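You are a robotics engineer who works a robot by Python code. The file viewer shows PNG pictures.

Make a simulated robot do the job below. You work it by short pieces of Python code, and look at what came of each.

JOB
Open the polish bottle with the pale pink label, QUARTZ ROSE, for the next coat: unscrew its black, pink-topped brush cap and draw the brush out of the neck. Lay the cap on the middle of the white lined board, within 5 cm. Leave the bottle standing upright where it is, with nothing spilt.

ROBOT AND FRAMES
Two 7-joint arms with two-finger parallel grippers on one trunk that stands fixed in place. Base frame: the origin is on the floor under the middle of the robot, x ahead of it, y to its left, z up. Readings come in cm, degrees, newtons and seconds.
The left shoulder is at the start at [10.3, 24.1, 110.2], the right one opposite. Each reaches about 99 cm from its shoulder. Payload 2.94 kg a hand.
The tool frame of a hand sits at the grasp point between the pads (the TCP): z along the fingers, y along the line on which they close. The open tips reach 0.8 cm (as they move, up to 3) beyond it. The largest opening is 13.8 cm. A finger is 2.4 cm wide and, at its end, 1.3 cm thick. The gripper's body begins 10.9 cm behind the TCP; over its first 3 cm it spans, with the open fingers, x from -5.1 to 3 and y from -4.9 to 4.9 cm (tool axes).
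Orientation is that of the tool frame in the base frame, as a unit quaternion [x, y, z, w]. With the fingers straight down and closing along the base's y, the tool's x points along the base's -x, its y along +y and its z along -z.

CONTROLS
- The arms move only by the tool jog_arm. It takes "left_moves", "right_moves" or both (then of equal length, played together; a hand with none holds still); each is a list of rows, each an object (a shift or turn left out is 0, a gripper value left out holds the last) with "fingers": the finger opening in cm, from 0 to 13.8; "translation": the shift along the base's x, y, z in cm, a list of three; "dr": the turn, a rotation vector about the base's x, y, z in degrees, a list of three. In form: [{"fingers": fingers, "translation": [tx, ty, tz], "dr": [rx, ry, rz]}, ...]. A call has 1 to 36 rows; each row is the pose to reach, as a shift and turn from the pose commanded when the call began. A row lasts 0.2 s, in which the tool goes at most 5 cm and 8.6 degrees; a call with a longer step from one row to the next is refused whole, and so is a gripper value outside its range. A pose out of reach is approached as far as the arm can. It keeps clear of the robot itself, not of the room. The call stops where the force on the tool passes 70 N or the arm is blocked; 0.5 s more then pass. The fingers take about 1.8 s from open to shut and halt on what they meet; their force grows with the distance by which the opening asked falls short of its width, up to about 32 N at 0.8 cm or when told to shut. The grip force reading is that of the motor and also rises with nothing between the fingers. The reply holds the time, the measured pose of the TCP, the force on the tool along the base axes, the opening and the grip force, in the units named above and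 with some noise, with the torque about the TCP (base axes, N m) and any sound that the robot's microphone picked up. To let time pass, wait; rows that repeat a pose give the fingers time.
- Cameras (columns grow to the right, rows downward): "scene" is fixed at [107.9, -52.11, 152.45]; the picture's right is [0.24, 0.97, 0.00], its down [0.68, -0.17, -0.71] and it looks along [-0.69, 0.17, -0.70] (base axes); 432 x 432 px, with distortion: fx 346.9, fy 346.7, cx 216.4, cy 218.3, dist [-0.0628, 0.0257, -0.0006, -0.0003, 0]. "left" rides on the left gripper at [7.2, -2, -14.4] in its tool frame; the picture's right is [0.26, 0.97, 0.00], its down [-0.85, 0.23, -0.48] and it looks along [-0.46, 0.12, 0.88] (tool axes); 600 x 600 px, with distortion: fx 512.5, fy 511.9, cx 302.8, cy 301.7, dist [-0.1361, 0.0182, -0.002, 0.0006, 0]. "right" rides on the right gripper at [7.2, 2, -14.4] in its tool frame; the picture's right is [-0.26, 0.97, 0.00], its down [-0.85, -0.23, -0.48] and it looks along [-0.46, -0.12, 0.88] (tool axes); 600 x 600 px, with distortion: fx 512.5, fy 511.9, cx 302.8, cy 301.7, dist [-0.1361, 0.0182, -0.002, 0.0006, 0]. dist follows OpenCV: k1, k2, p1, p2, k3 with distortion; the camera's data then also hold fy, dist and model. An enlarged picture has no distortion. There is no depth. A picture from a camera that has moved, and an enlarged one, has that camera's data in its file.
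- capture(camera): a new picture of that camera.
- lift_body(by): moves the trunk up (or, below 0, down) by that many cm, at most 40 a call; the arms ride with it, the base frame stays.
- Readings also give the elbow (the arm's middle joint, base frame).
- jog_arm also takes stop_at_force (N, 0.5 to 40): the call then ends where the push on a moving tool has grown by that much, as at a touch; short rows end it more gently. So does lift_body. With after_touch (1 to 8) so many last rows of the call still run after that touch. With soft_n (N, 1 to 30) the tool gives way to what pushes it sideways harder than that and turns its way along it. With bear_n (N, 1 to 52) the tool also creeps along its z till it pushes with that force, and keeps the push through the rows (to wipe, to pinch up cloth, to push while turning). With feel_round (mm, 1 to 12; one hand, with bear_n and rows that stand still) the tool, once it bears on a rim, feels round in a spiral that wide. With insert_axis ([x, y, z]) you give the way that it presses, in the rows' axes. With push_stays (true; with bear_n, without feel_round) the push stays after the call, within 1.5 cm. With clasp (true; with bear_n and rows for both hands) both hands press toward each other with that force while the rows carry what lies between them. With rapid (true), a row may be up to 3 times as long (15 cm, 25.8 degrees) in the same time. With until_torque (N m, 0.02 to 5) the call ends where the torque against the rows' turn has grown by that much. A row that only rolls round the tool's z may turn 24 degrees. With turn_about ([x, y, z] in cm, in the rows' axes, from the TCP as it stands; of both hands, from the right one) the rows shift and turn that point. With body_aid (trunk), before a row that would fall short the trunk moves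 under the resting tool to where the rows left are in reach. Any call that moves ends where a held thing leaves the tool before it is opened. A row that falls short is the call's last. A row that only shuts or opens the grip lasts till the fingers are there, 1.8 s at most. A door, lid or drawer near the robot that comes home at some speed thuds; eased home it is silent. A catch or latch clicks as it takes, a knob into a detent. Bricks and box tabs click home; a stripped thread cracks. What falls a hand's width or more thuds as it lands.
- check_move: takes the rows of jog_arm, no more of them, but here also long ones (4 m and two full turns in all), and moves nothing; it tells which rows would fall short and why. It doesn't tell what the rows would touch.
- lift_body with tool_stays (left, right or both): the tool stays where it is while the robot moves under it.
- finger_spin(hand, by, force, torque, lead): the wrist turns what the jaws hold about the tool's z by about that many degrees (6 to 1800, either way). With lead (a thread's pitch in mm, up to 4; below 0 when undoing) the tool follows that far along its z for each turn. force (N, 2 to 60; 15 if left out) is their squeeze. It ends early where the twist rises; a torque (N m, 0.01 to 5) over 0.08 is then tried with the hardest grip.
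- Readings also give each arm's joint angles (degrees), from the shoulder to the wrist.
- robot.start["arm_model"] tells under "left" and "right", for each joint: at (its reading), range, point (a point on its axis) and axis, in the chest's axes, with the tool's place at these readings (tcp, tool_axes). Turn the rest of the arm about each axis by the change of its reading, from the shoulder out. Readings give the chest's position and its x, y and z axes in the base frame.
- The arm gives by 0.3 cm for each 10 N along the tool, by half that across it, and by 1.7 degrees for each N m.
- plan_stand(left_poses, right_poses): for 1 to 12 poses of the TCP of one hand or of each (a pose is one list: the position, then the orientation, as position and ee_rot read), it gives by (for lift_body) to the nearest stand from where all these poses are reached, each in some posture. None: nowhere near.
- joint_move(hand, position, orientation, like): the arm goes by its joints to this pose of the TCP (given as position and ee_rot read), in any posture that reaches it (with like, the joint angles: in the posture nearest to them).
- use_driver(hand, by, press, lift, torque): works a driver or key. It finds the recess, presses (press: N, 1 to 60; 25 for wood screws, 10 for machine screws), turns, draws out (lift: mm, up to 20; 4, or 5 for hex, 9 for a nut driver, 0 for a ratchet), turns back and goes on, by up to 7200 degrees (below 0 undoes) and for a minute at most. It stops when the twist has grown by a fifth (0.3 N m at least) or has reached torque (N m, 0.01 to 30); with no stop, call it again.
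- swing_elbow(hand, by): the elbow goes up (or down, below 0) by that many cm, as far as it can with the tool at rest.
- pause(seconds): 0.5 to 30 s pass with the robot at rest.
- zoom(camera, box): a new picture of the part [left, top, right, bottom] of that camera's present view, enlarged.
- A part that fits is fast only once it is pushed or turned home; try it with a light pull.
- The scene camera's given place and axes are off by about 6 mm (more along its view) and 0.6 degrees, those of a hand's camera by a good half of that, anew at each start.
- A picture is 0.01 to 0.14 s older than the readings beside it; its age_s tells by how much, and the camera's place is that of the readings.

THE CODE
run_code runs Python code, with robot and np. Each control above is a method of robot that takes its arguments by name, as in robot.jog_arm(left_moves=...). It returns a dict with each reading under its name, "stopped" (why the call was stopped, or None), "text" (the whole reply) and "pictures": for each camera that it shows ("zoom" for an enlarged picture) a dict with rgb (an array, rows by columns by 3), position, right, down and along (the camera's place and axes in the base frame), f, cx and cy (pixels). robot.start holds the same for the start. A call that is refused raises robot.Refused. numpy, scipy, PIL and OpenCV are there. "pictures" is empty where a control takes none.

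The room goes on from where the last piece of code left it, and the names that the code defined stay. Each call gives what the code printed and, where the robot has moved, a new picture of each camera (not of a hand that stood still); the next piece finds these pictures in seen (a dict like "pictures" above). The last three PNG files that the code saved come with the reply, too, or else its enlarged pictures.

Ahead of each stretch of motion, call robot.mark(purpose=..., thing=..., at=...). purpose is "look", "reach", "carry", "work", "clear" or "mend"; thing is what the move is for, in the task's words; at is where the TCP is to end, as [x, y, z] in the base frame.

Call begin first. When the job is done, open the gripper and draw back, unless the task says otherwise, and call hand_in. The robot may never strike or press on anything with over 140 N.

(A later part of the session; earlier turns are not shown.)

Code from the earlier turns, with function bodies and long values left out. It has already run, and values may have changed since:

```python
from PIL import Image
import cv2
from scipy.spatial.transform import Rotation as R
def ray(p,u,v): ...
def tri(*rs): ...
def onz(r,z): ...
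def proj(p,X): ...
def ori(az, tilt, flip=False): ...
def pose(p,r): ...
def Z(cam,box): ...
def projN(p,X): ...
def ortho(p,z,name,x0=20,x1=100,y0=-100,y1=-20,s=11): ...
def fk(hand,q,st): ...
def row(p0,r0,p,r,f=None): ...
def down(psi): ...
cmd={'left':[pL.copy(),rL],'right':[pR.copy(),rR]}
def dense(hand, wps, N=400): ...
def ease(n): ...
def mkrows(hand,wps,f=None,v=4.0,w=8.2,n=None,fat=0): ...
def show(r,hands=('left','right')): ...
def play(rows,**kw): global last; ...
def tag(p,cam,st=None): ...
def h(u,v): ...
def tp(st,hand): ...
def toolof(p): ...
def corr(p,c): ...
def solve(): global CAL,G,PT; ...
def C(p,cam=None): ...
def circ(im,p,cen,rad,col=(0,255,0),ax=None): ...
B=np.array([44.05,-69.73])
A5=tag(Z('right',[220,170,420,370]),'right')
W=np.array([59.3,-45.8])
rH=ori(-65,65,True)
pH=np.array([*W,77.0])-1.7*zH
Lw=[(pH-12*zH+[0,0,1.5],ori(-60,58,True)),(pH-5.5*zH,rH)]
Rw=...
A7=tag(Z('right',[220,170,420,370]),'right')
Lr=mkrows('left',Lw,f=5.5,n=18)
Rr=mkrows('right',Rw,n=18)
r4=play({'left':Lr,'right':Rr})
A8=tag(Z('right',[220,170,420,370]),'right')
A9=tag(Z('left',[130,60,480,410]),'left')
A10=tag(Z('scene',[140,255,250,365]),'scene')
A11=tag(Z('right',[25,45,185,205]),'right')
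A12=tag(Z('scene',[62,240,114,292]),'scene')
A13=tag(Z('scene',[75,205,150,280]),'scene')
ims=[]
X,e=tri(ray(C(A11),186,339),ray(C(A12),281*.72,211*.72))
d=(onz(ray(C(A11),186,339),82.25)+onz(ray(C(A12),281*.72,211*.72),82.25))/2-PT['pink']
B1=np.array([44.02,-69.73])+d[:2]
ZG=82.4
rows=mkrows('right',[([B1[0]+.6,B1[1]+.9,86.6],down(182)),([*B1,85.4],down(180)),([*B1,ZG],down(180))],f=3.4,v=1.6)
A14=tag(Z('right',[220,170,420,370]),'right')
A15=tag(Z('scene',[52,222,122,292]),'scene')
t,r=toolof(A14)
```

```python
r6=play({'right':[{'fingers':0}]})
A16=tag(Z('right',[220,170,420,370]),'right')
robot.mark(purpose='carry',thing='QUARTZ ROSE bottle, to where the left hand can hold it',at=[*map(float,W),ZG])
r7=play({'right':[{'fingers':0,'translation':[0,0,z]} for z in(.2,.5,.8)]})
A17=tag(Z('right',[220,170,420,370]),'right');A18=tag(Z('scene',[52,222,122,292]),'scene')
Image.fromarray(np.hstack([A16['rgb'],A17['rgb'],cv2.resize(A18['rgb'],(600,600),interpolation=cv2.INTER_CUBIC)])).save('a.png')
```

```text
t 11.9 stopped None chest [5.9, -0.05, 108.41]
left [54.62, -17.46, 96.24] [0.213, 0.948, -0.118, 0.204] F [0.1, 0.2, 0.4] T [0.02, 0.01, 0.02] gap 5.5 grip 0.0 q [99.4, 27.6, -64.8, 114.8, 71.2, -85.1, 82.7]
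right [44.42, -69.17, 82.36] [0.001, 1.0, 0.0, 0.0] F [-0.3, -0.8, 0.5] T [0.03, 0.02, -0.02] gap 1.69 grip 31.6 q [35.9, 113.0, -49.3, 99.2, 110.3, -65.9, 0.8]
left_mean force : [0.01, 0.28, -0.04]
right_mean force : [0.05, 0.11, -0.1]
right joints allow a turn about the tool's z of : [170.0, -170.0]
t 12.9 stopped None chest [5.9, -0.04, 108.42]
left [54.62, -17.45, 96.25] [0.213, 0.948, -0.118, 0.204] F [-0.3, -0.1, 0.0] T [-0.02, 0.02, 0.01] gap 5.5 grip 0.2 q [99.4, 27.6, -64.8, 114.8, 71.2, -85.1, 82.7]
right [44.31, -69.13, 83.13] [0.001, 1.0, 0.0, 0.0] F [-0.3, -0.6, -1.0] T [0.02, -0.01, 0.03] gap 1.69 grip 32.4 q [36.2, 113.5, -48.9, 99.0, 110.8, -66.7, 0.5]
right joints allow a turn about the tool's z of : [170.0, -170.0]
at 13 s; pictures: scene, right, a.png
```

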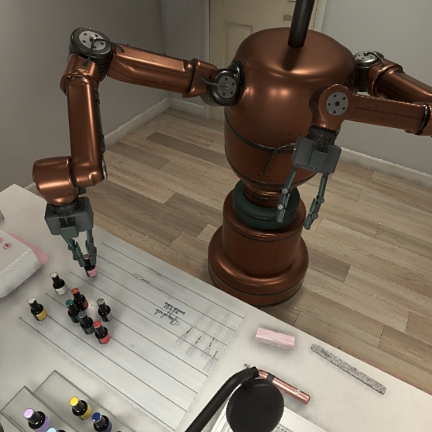

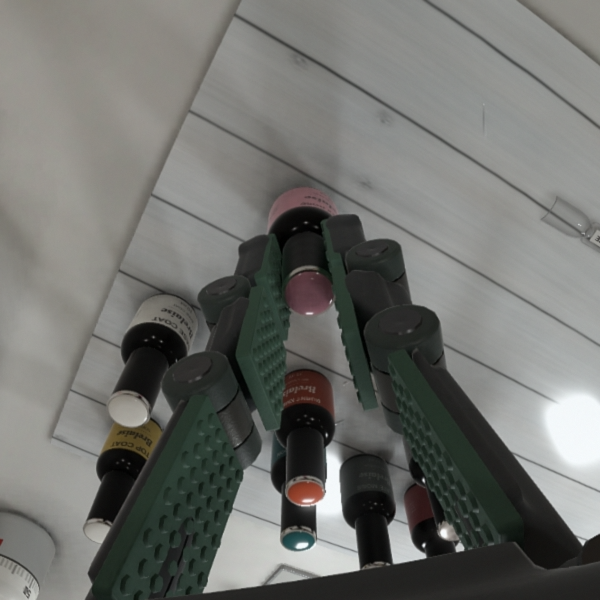

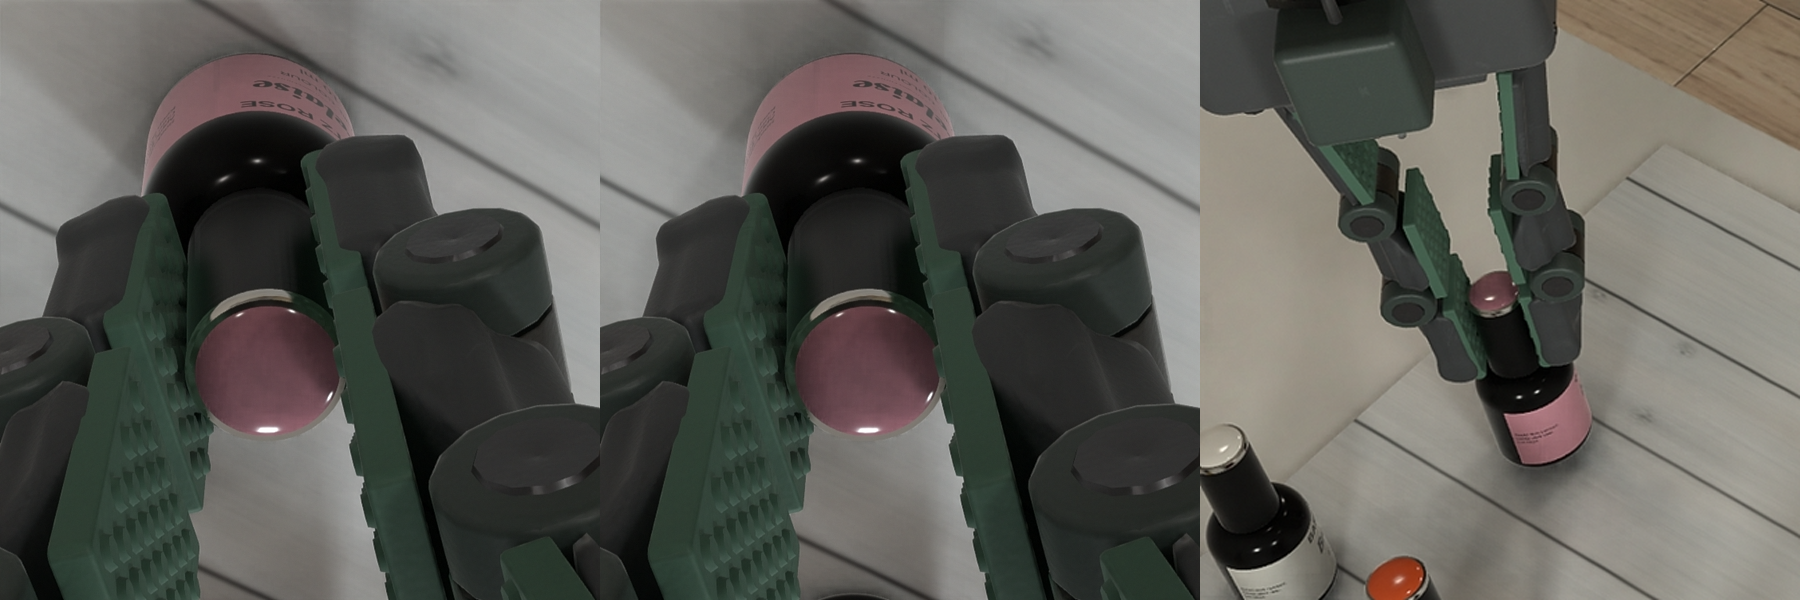

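```python
Rw=[([51,-61,ZG+1.4],down(190)),([57.5,-52.5,ZG+1.4],down(200)),([*W,ZG+.8],down(205))]
Lr=mkrows('left',Lw,n=16);Rr=mkrows('right',Rw,f=0,n=16)
c=robot.check_move(left_moves=Lr+[row(*cmd['left'],pH,rH)],right_moves=Rr+[row(*cmd['right'],[*W,ZG],down(205))])['text'];print(c)
assert c.startswith('every')
r8=play({'left':Lr,'right':Rr})
A8=tag(Z('right',[220,170,420,370]),'right');A9=tag(Z('left',[130,60,480,410]),'left');A10=tag(Z('scene',[140,255,250,365]),'scene')
Image.fromarray(np.hstack([A8['rgb'],A9['rgb'],cv2.resize(A10['rgb'],(600,600),interpolation=cv2.INTER_CUBIC)])).save('a.png')
print(cmd['left'][0],cmd['right'][0])
```

```text
every row is in reach
t 16.7 stopped None chest [5.89, 0.04, 108.42]
left [56.4, -39.84, 80.07] [0.453, 0.711, -0.289, 0.453] F [0.1, -0.3, 1.6] T [-0.05, -0.02, 0.01] gap 5.5 grip 0.0 q [76.3, 5.3, -84.1, 82.4, 7.4, -31.7, 66.9]
right [59.25, -45.84, 83.17] [-0.216, 0.976, 0.002, 0.003] F [0.3, -0.1, -0.2] T [0.02, -0.01, 0.03] gap 1.69 grip 31.9 q [56.2, 82.9, -43.4, 106.5, 89.9, -90.3, 11.8]
left joints allow a turn about the tool's z of : [360.0, -110.0]
right joints allow a turn about the tool's z of : [160.0, -180.0]
[ 56.54 -39.89  80.04] [ 59.3 -45.8  83.2]
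at 17 s; pictures: scene, right, left, a.png
```

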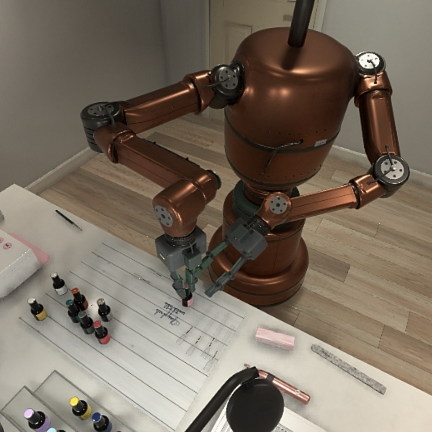

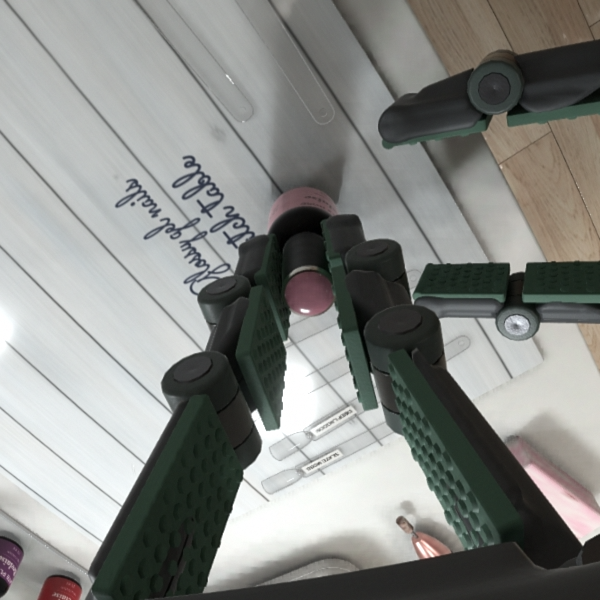

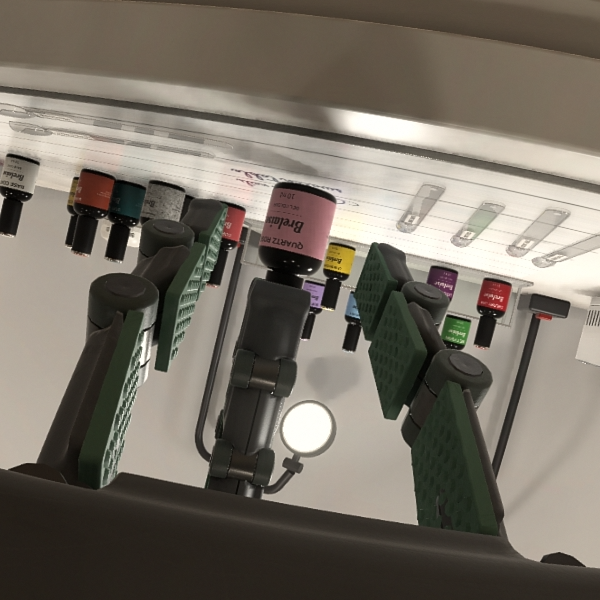

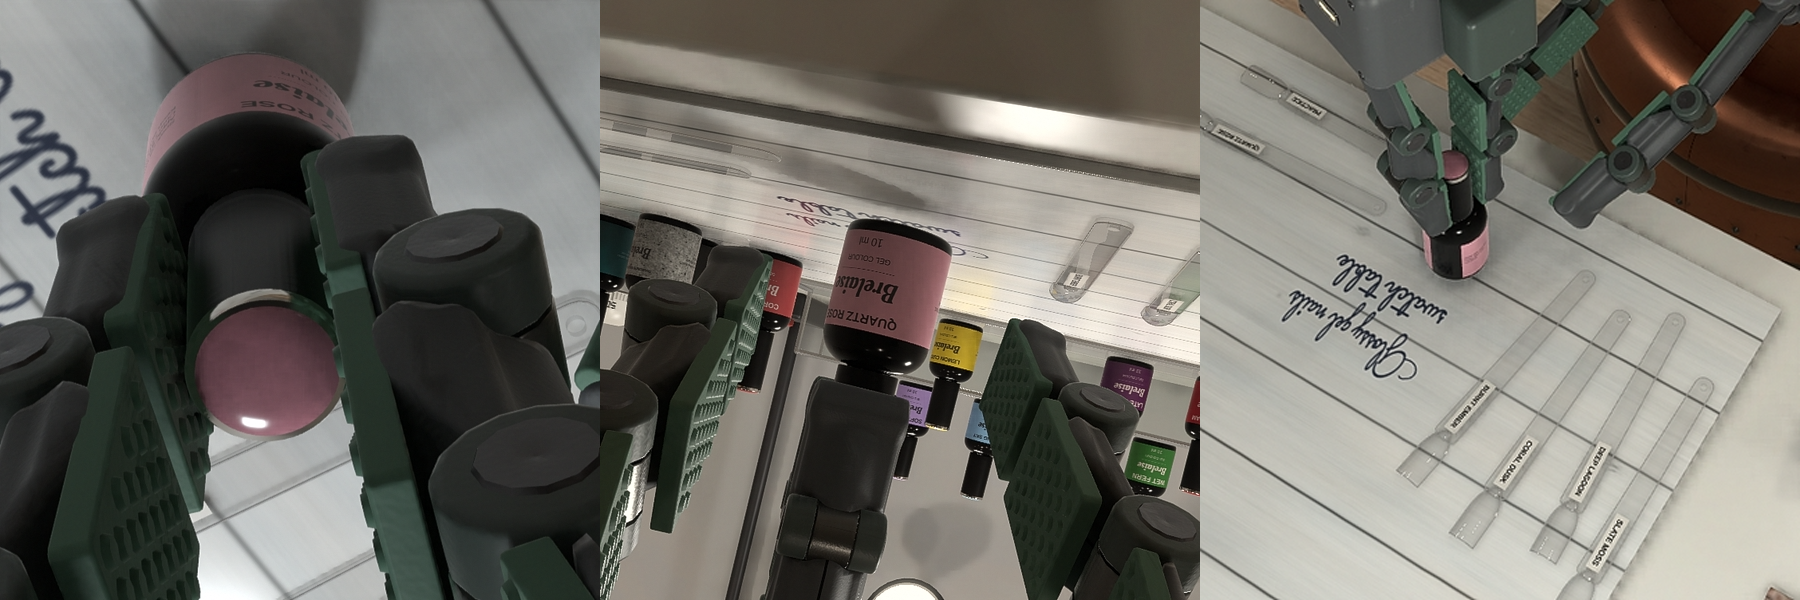

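```python
P8=dict(seen)
A19=tag(Z('left',[220,160,380,320]),'left');A20=tag(Z('right',[340,90,580,330]),'right')
im=A19['rgb'].copy();tR,qR=cmd['right']
for z,rad in((75.8+.1,1.53),(75.8+2.85,1.53),(75.8+3.95,.88)):circ(im,C(A19),[*W,z],rad)
for sx in(-1,1):
    for sy in(.85,2.1):
        u,v=proj(C(A19),tR+qR.apply([1.2*sx,sy,2.8]));cv2.circle(im,(int(u),int(v)),3,(255,0,0),-1)
im2=A20['rgb'].copy();tL,qL=cmd['left']
for sx in(-1,1):
    for sy in(-1,1):
        u,v=proj(C(A20),tL+qL.apply([1.17*sx,2.75*sy,2.9]));cv2.circle(im2,(int(u),int(v)),3,(255,0,0),-1)
Image.fromarray(np.hstack([im,im2])).save('a.png')
print(toolof(A19)[0],toolof(A20)[0])
for u,v in((405,0),(500,170),(590,335)):
    X=onz(ray(C(P8['right'],'right'),u,v),74.7);print('edge',X,X[0]-X[1])
```

```text
[ 56.43 -39.96  79.93] [ 59.32 -45.69  83.23]
edge [ 50.24 -43.2   74.7 ] 93.43846342439645
edge [ 56.12 -37.4   74.7 ] 93.51982477813208
edge [ 63.68 -29.43  74.7 ] 93.10685114702495
at 17 s; pictures: a.png
```

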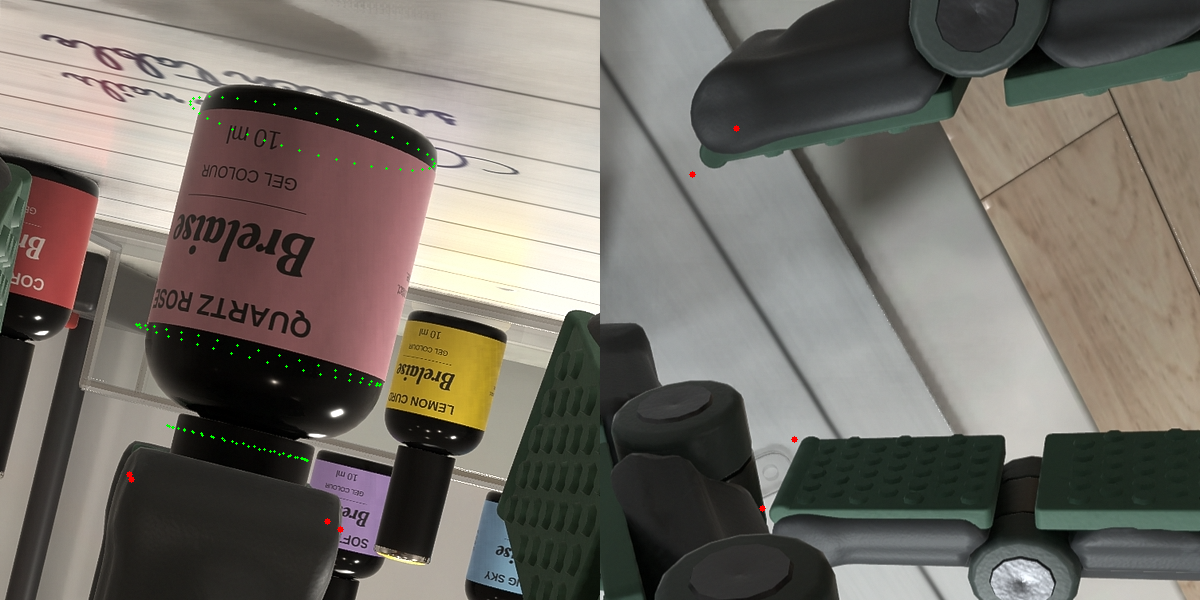

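```python
rH=ori(-65,76,True);zH=rH.apply([0,0,1]);pH=np.array([*W,76.75])-1.65*zH+np.array([.07,.04,0])
Lr=mkrows('left',[(pH,rH)],f=4.6,n=7);Rr=mkrows('right',[([*W,ZG],down(205))],f=0,n=7)
c=robot.check_move(left_moves=Lr,right_moves=Rr)['text'];print(c)
assert c.startswith('every')
robot.mark(purpose='reach',thing='body of the QUARTZ ROSE bottle, to hold it',at=[*map(float,pH)])
r9=play({'left':Lr,'right':Rr},stop_at_force=8)
A21=tag(Z('right',[200,100,440,340]),'right');A22=tag(Z('left',[170,110,440,380]),'left');A23=tag(Z('scene',[160,265,230,335]),'scene')
def tri3(*ps,name='a.png'):Image.fromarray(np.hstack([cv2.resize(p['rgb'],(600,600),interpolation=cv2.INTER_CUBIC) for p in ps])).save(name)
tri3(A21,A22,A23);print(cmd['left'][0],cmd['right'][0])
```

```text
every row is in reach
t 20.4 stopped None chest [5.93, -0.09, 108.22]
left [58.6, -44.27, 77.15] [0.42, 0.666, -0.331, 0.521] F [0.1, 0.0, 0.5] T [0.01, -0.03, 0.04] gap 4.58 grip 0.0 q [60.6, -8.2, -70.5, 60.0, -15.9, -14.4, 63.4]
right [59.29, -45.66, 82.33] [-0.215, 0.977, -0.002, 0.001] F [-0.9, 0.0, -0.9] T [0.05, -0.03, 0.02] gap 1.69 grip 32.1 q [55.9, 82.6, -43.8, 106.7, 89.1, -90.1, 12.2]
left joints allow a turn about the tool's z of : [360.0, -80.0]
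right joints allow a turn about the tool's z of : [160.0, -180.0]
[ 58.69 -44.31  77.15] [ 59.3 -45.8  82.4]
at 20 s; pictures: scene, right, left, a.png
```

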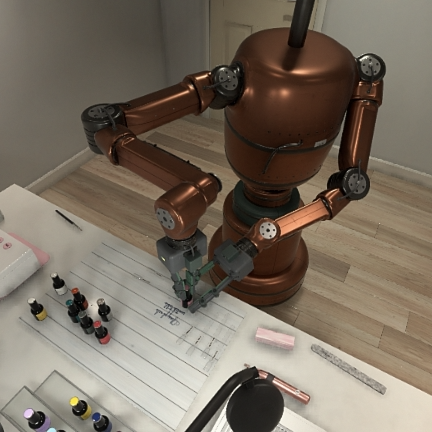

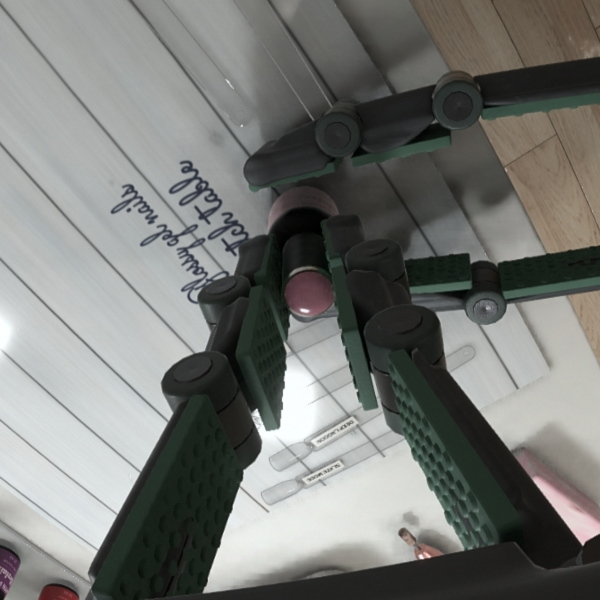

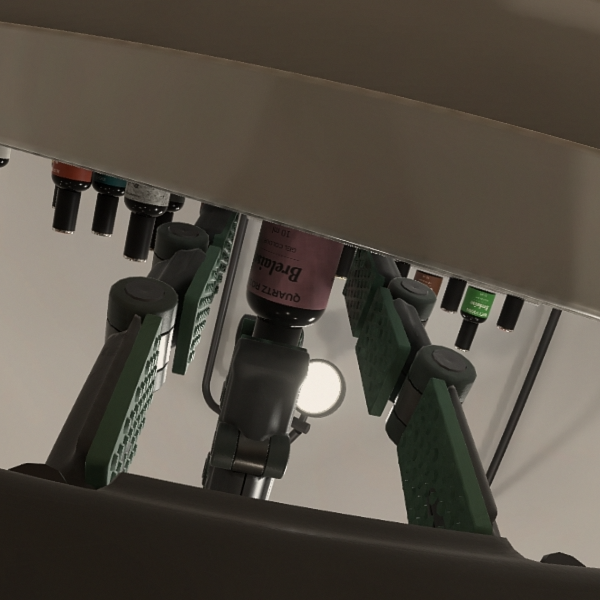

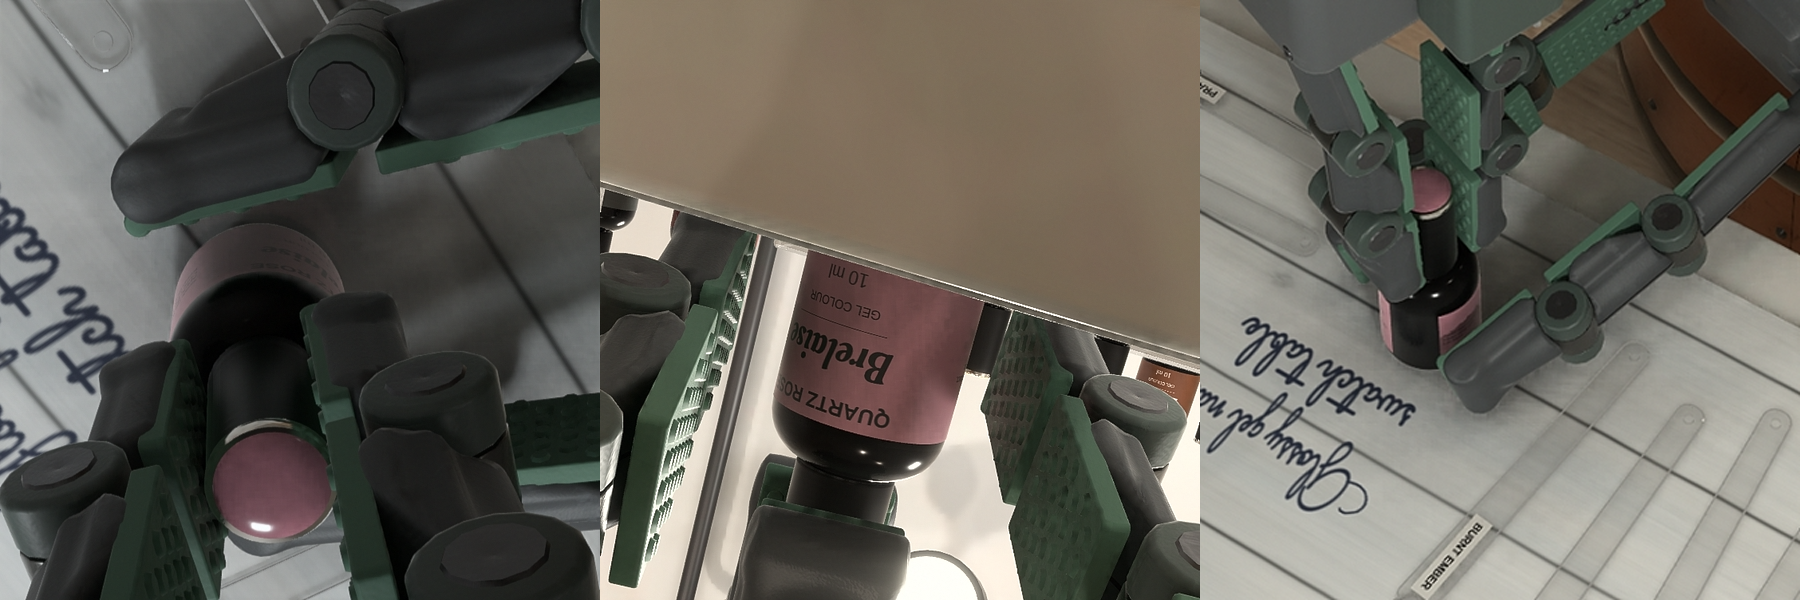

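```python
r10=play({'left':[{'fingers':0}]})
assert 2.6<r10['left_finger_gap']<3.3
A24=tag(Z('left',[220,230,360,370]),'left')
robot.mark(purpose='work',thing='brush cap: unscrew it',at=[*map(float,W),ZG+.4])
r11=robot.finger_spin(hand='right',by=-360,force=32,torque=0.8,lead=-2.5)
print(r11['text'])
A25=tag(Z('left',[220,230,360,370]),'left');A26=tag(Z('right',[220,170,420,370]),'right')
tri3(A24,A25,A26)
```

```text
t 21.4 stopped None chest [5.93, -0.09, 108.22]
left [58.52, -44.27, 77.35] [0.422, 0.666, -0.332, 0.517] F [1.7, -0.6, -0.6] T [-0.02, 0.03, 0.05] gap 2.95 grip 31.4 q [61.1, -7.8, -70.9, 60.2, -15.2, -14.2, 63.5]
right [59.25, -45.68, 82.36] [-0.214, 0.977, -0.002, 0.0] F [-1.2, -0.7, 0.4] T [0.03, 0.05, -0.01] gap 1.69 grip 32.5 q [56.0, 82.6, -43.8, 106.7, 89.1, -90.2, 12.2]
left_mean force : [0.47, -0.05, -0.17]
right_mean force : [-0.34, -0.01, -0.08]
left joints allow a turn about the tool's z of : [360.0, -80.0]
clock: 44.3
left_position: [58.66, -44.24, 77.54]
left_ee_rot: [0.422, 0.666, -0.33, 0.52]
left_ft_force: [-0.2, 1.2, 0.4]
left_mean force: [-1.59, -0.54, -0.48]
left_torque: [0.03, 0.0, -0.01]
left_finger_gap: 2.95
left_grasp_force: 31.4
left_joint angles: [61.2, -7.8, -70.9, 60.4, -15.2, -14.5, 63.4]
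left_elbow: [35.69, 11.12, 84.36]
right_position: [59.2, -45.76, 82.68]
right_ee_rot: [-0.219, 0.976, 0.004, 0.003]
right_ft_force: [-0.2, 0.3, 0.2]
right_mean force: [1.35, 0.43, 0.52]
right_torque: [-0.05, 0.0, 0.0]
right_finger_gap: 2.61
right_grasp_force: 0.1
right_joint angles: [49.2, 78.9, -33.1, 106.1, 86.4, -95.3, 10.9]
right_elbow: [25.57, -58.63, 105.22]
trunk travel left (down, up): [-25.3, 48.1]
chest position: [5.93, -0.09, 108.22]
chest axes: [[0.9867, 0.0001, -0.1626], [0.0, 1.0, 0.0005], [0.1626, -0.0005, 0.9867]]
fingers rolled: -360.0
strokes: 4
at 44 s; pictures: scene, right, left, a.png
```

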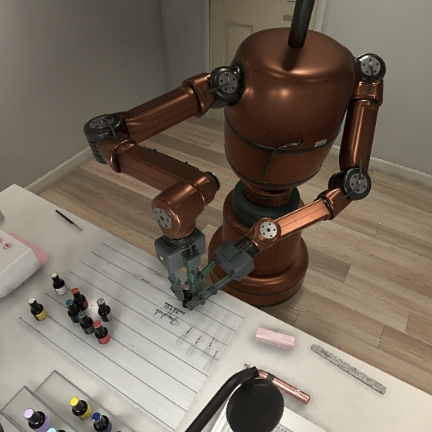

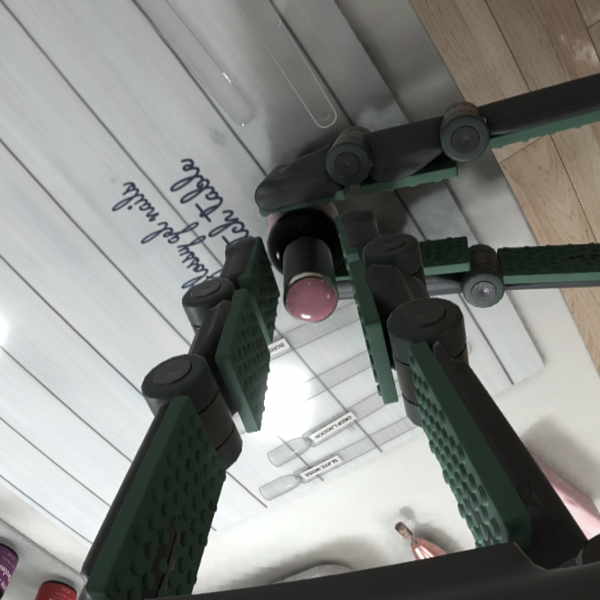

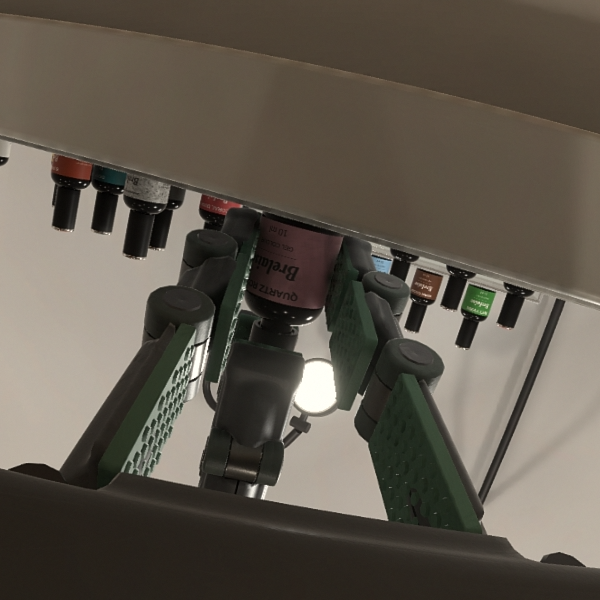

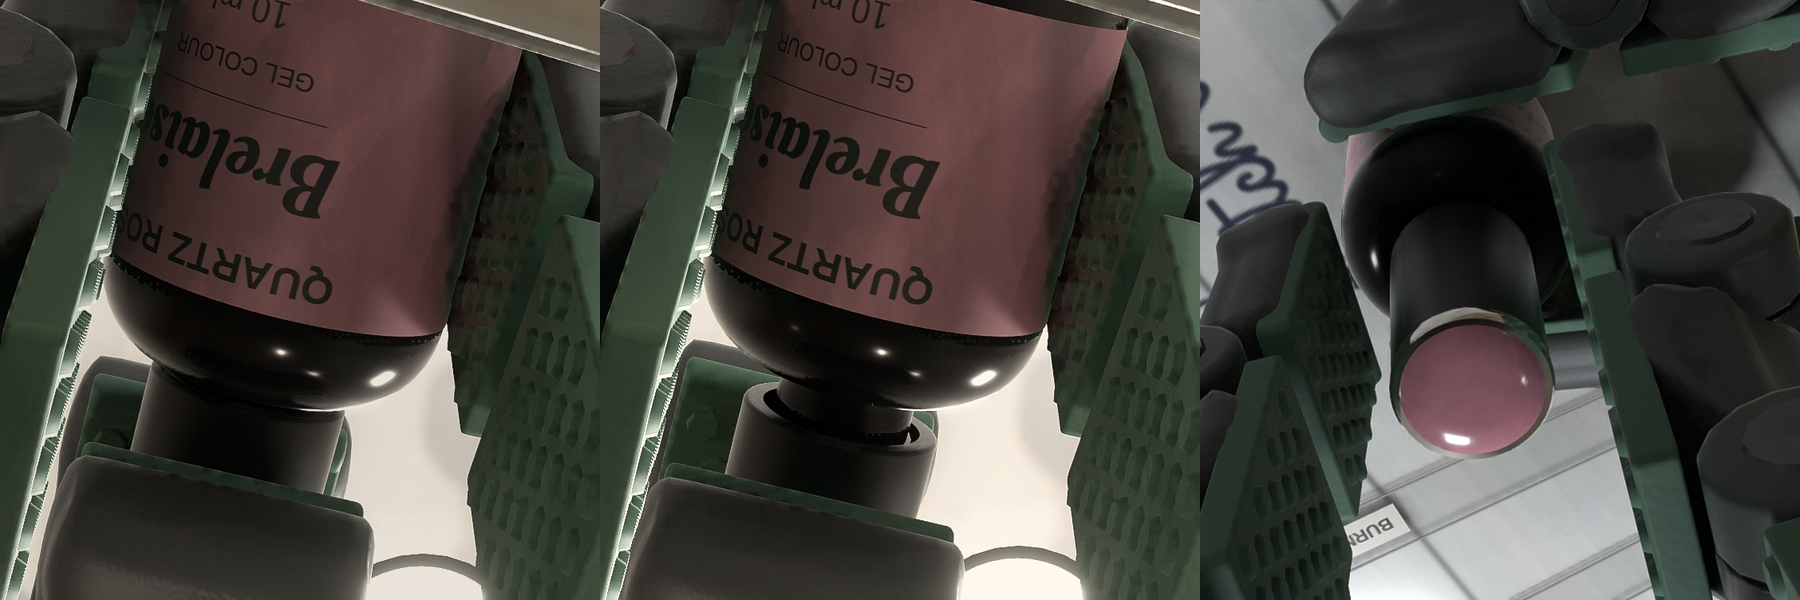

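```python
r12=robot.finger_spin(hand='right',by=-720,force=32,torque=0.5,lead=-3)
print(r12['text'])
A27=tag(Z('left',[220,230,360,370]),'left');A28=tag(Z('right',[220,170,420,370]),'right');A29=tag(Z('scene',[160,265,230,335]),'scene')
tri3(A27,A28,A29)
```

```text
clock: 51.0
left_position: [58.63, -44.13, 77.52]
left_ee_rot: [0.422, 0.666, -0.33, 0.519]
left_ft_force: [0.5, 0.6, -0.1]
left_torque: [0.03, -0.01, -0.02]
left_finger_gap: 2.95
left_grasp_force: 31.7
left_joint angles: [61.2, -7.8, -71.0, 60.5, -15.2, -14.6, 63.4]
left_elbow: [35.69, 11.12, 84.36]
right_position: [59.28, -45.72, 83.33]
right_ee_rot: [0.999, 0.045, 0.0, -0.007]
right_ft_force: [0.4, -0.5, 0.2]
right_torque: [-0.01, 0.02, 0.0]
right_finger_gap: 1.7
right_grasp_force: 31.5
right_joint angles: [50.8, 79.5, -34.3, 105.7, 87.6, -95.2, -149.1]
right_elbow: [25.83, -58.31, 105.7]
trunk travel left (down, up): [-25.3, 48.1]
chest position: [5.93, -0.09, 108.22]
chest axes: [[0.9867, 0.0001, -0.1626], [0.0, 1.0, 0.0005], [0.1626, -0.0005, 0.9867]]
fingers rolled: -160.0
strokes: 2
stopped: it has come off its thread and is still held
at 51 s; pictures: scene, right, a.png
```

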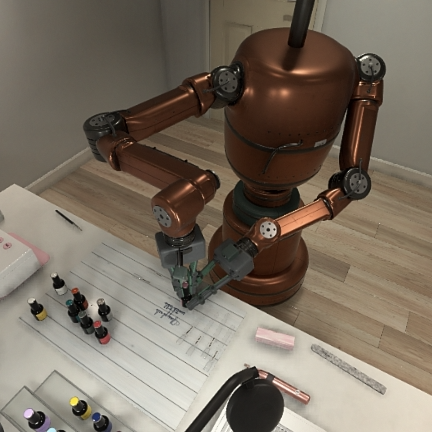

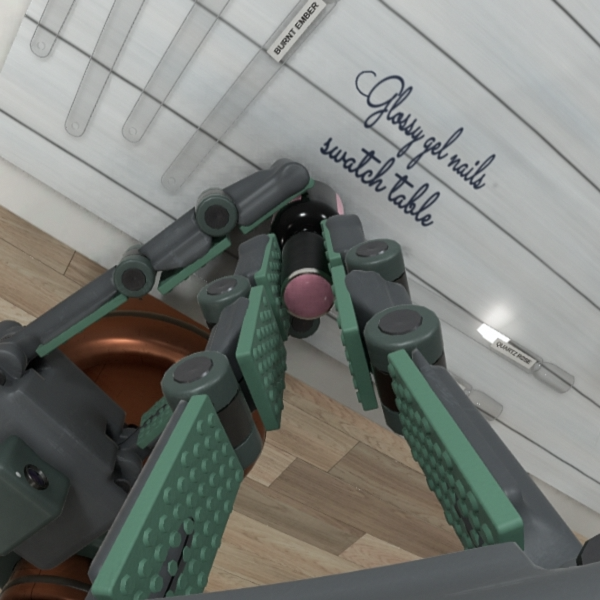

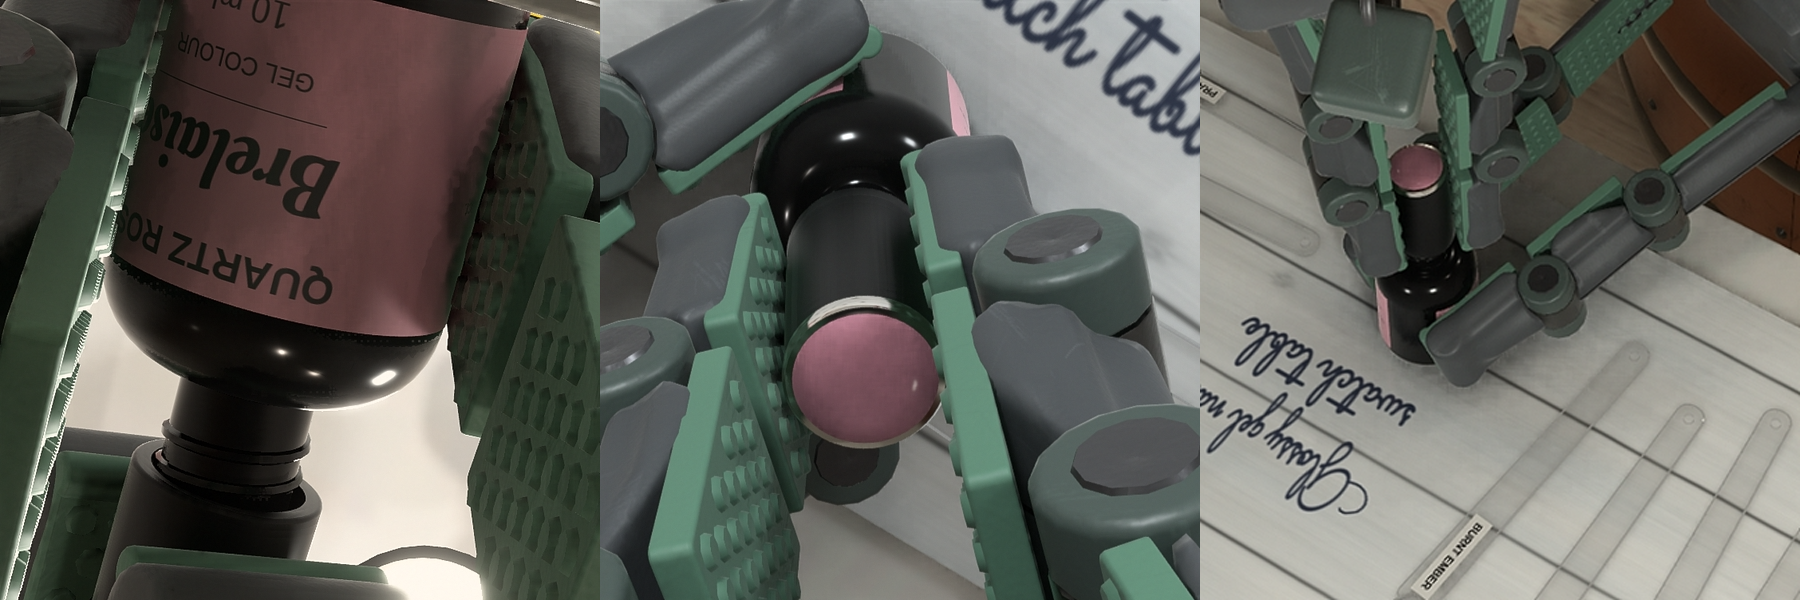

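```python
def sync(r):
    for hd in('left','right'):cmd[hd]=[np.array(r[hd+'_position'],float),R.from_quat(r[hd+'_ee_rot'])]
sync(r12)
robot.mark(purpose='work',thing='brush cap: draw the brush out of the neck',at=[*map(float,cmd['right'][0]+[0,0,5.3])])
r13=play({'right':mkrows('right',[(cmd['right'][0]+[0,0,5.3],cmd['right'][1])],f=0,v=1.0)},stop_at_force=6)
A30=tag(Z('left',[150,270,410,530]),'left');A31=tag(Z('right',[200,70,440,310]),'right');A32=tag(Z('scene',[155,255,225,325]),'scene')
tri3(A30,A31,A32)
```

```text
t 54.1 stopped None chest [5.93, -0.09, 108.22]
left [58.63, -44.13, 77.53] [0.422, 0.665, -0.33, 0.52] F [-0.6, 0.9, 0.4] T [0.01, 0.0, 0.0] gap 2.95 grip 30.7 q [61.2, -7.8, -71.0, 60.5, -15.2, -14.6, 63.4]
right [59.31, -45.84, 88.65] [0.999, 0.046, 0.001, -0.006] F [0.1, 0.0, 0.4] T [-0.02, -0.01, 0.02] gap 1.7 grip 31.7 q [55.2, 81.0, -32.2, 105.3, 91.5, -100.4, -148.7]
right joints allow a turn about the tool's z of : [320.0, -20.0]
at 54 s; pictures: scene, right, a.png
```

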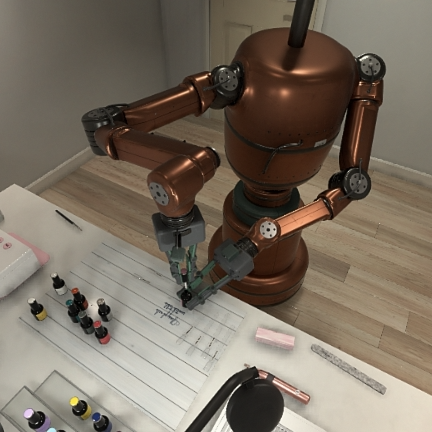

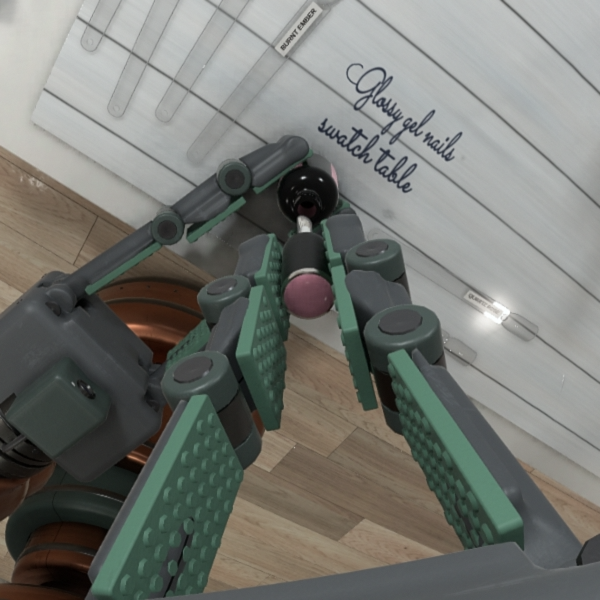

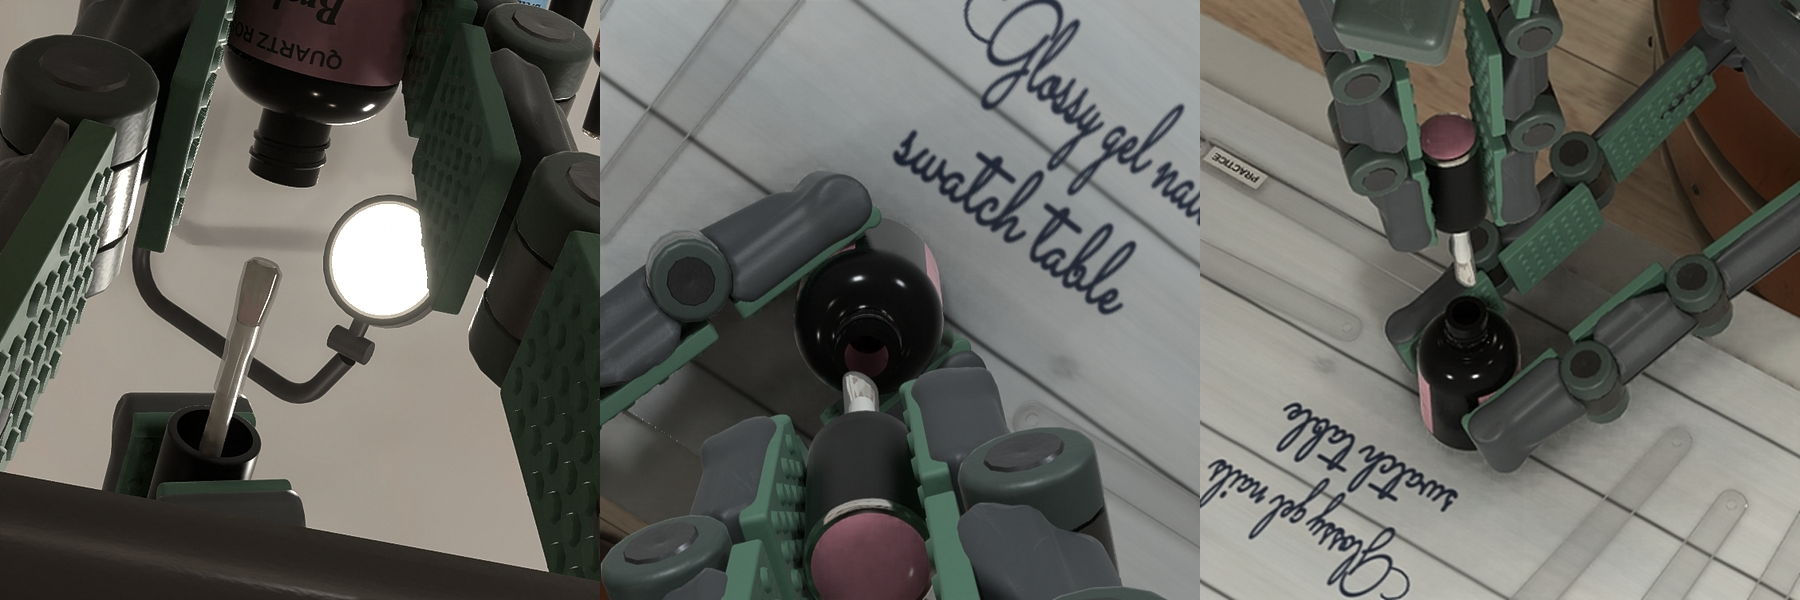

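```python
tR,qR=cmd['right'];ax=(tR,qR.apply([0,0,1]))
for nm,u,v in(('brush tip',263,263),('rim centre',214,434),('neck top',284,180),('near fingertip',224,484),('far fingertip',190,411)):
    X,e=tri(ray(C(A30),u,v),ax);print(nm,X,e,qR.inv().apply(X-tR))
X,e=tri(ray(C(A30),263,263),ray(C(A31),258,377));print('tip2',X,e,qR.inv().apply(X-tR))
def onplane(r,p,n):
    o,d=r;return o+d*((p-o)@n)/(d@n)
ny=qR.apply([0,1,0])
for nm,u,v,sy in(('near a',160,484,-1),('near b',291,481,-1),('far b',254,413,1),('far a',128,410,1)):
    X=onplane(ray(C(A30),u,v),tR+sy*.88*ny,ny);print(nm,qR.inv().apply(X-tR))
t,r=toolof(A28);ny=r.apply([0,1,0])
for nm,u,v,sy in(('-y',163,195,-1),('+y',302,158,1)):
    X=onplane(ray(C(A28),u,v),t+1.17*r.apply([1,0,0]),r.apply([1,0,0]));print(nm,r.inv().apply(X-t))
X,e=tri(ray(C(A28),265,378),(t,r.apply([0,0,1])));print('cap top',r.inv().apply(X-t),e)
for th in(14,16,17,18,20):
    s,c=np.sin(np.radians(th)),np.cos(np.radians(th))
    pts={'brush':(-.2,6.8),'rim':(-.88,3.45),'ftip':(-1.2,3.0),'knuckle':(-1.45,1.1),'box':(-5.1,-10.9),'capc':(-.88,1.9)}
    hh={k:x*c-z*s for k,(x,z) in pts.items()};print(th,{k:round(v,2) for k,v in hh.items()})
A33=tag(Z('right',[0,250,250,500]),'right');A34=tag(Z('scene',[205,205,295,295]),'scene')
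```

```text
brush tip [ 59.3  -45.61  81.9 ] [0.03, 0.03] [ 0.03 -0.01  6.73]
rim centre [ 59.29 -45.67  85.33] [0.01, 0.01] [ 0.01 -0.    3.3 ]
neck top [ 59.29 -45.59  80.35] [0.02, 0.02] [ 0.02 -0.01  8.28]
near fingertip [ 59.46 -45.57  86.26] [0.22, 0.22] [ 0.19 -0.1   2.37]
far fingertip [ 59.06 -45.79  84.99] [0.25, 0.25] [-0.23  0.1   3.63]
tip2 [ 59.43 -45.56  81.88] [0.11, 0.11] [ 0.16 -0.05  6.75]
near a [-1.12 -0.88  2.96]
near b [ 1.31 -0.88  2.93]
far b [1.14 0.88 3.12]
far a [-1.33  0.88  3.19]
-y [ 1.17 -0.82  2.86]
+y [1.17 0.85 2.85]
cap top [-0.01  0.03 -0.02] [0.03, 0.03]
14 {'brush': np.float64(-1.84), 'rim': np.float64(-1.69), 'ftip': np.float64(-1.89), 'knuckle': np.float64(-1.67), 'box': np.float64(-2.31), 'capc': np.float64(-1.31)}
16 {'brush': np.float64(-2.07), 'rim': np.float64(-1.8), 'ftip': np.float64(-1.98), 'knuckle': np.float64(-1.7), 'box': np.float64(-1.9), 'capc': np.float64(-1.37)}
17 {'brush': np.float64(-2.18), 'rim': np.float64(-1.85), 'ftip': np.float64(-2.02), 'knuckle': np.float64(-1.71), 'box': np.float64(-1.69), 'capc': np.float64(-1.4)}
18 {'brush': np.float64(-2.29), 'rim': np.float64(-1.9), 'ftip': np.float64(-2.07), 'knuckle': np.float64(-1.72), 'box': np.float64(-1.48), 'capc': np.float64(-1.42)}
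20 {'brush': np.float64(-2.51), 'rim': np.float64(-2.01), 'ftip': np.float64(-2.15), 'knuckle': np.float64(-1.74), 'box': np.float64(-1.06), 'capc': np.float64(-1.48)}
at 56 s; pictures: 190_zoom.png, 191_zoom.png
```

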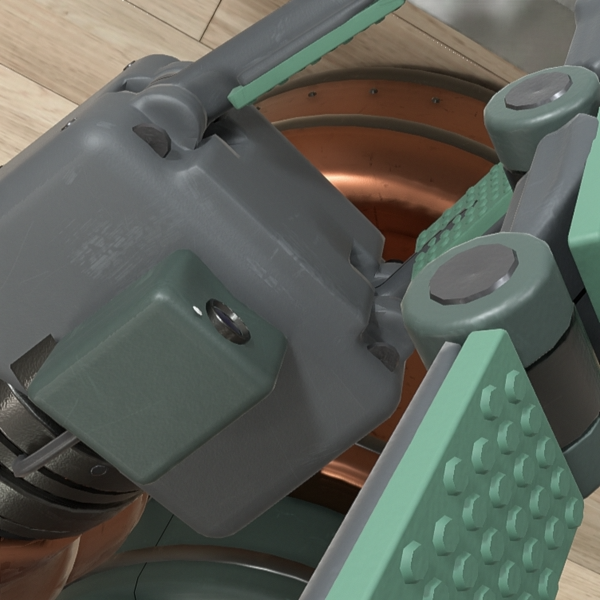

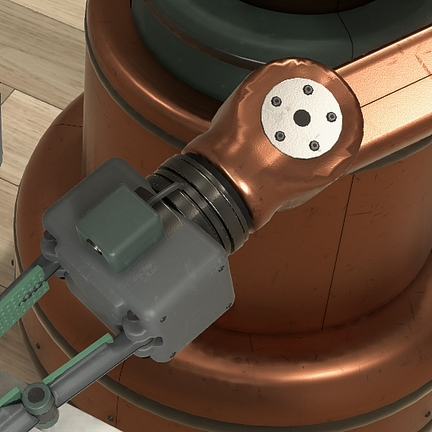

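```python
for r_ in (r9,r10,r11,r13):
    p,q,_,_=fk('left',r_['left_joint angles'],r_);print(p,p+q.apply([0,0,1.65]),(q*rH.inv()).as_rotvec(degrees=True))
rLay=ori(8,73);pLay=np.array([57.8,-59.6,77.3])
Rr=mkrows('right',[([58.6,-53,86.8],ori(6,32)),([57.9,-59.1,81],ori(8,66)),(pLay+[0,0,.9],rLay)],f=0)
n=len(Rr);Lr=mkrows('left',[(cmd['left'][0]+[0,0,-.2],cmd['left'][1])],f=0,n=n)
c=robot.check_move(right_moves=Rr+[row(*cmd['right'],pLay,rLay)])['text'];print(n,c)
assert c.startswith('every')
robot.mark(purpose='carry',thing='brush cap, to the middle of the white lined board',at=[*map(float,pLay)])
r14=play({'left':Lr,'right':Rr})
A35=tag(Z('right',[190,130,430,370]),'right');A36=tag(Z('scene',[90,255,190,355]),'scene');A37=tag(Z('left',[0,90,300,390]),'left')
tri3(A35,A36,A37);print(cmd['right'][0],(R.from_quat(r14['right_ee_rot'])*rLay.inv()).as_rotvec(degrees=True))
```

```text
[ 58.59 -44.25  77.25] [ 59.27 -45.7   76.85] [-0.12  0.16  0.37]
[ 58.67 -44.18  77.32] [ 59.34 -45.63  76.92] [-0.04  0.22  0.06]
[ 58.65 -44.22  77.5 ] [ 59.33 -45.67  77.1 ] [-0.    0.03  0.12]
[ 58.56 -44.25  77.49] [ 59.23 -45.7   77.09] [ 0.05 -0.01  0.07]
12 every row is in reach
t 59.3 stopped None chest [5.92, -0.09, 108.22]
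left [58.64, -44.24, 77.31] [0.422, 0.665, -0.33, 0.52] F [1.0, 0.1, -0.4] T [-0.01, 0.01, 0.01] gap 2.95 grip 31.8 q [61.0, -7.9, -70.8, 60.2, -15.4, -14.4, 63.4]
right [57.96, -59.53, 78.11] [0.802, 0.055, 0.593, -0.041] F [-0.9, -0.2, -0.6] T [0.03, -0.03, -0.01] gap 1.7 grip 32.2 q [-20.3, 65.2, 6.4, 108.6, 46.0, -2.3, -163.1]
left joints allow a turn about the tool's z of : [360.0, -70.0]
right joints allow a turn about the tool's z of : [360.0, -110.0]
[ 57.8 -59.6  78.2] [ 0.02  0.04 -0.13]
at 59 s; pictures: scene, right, a.png
```

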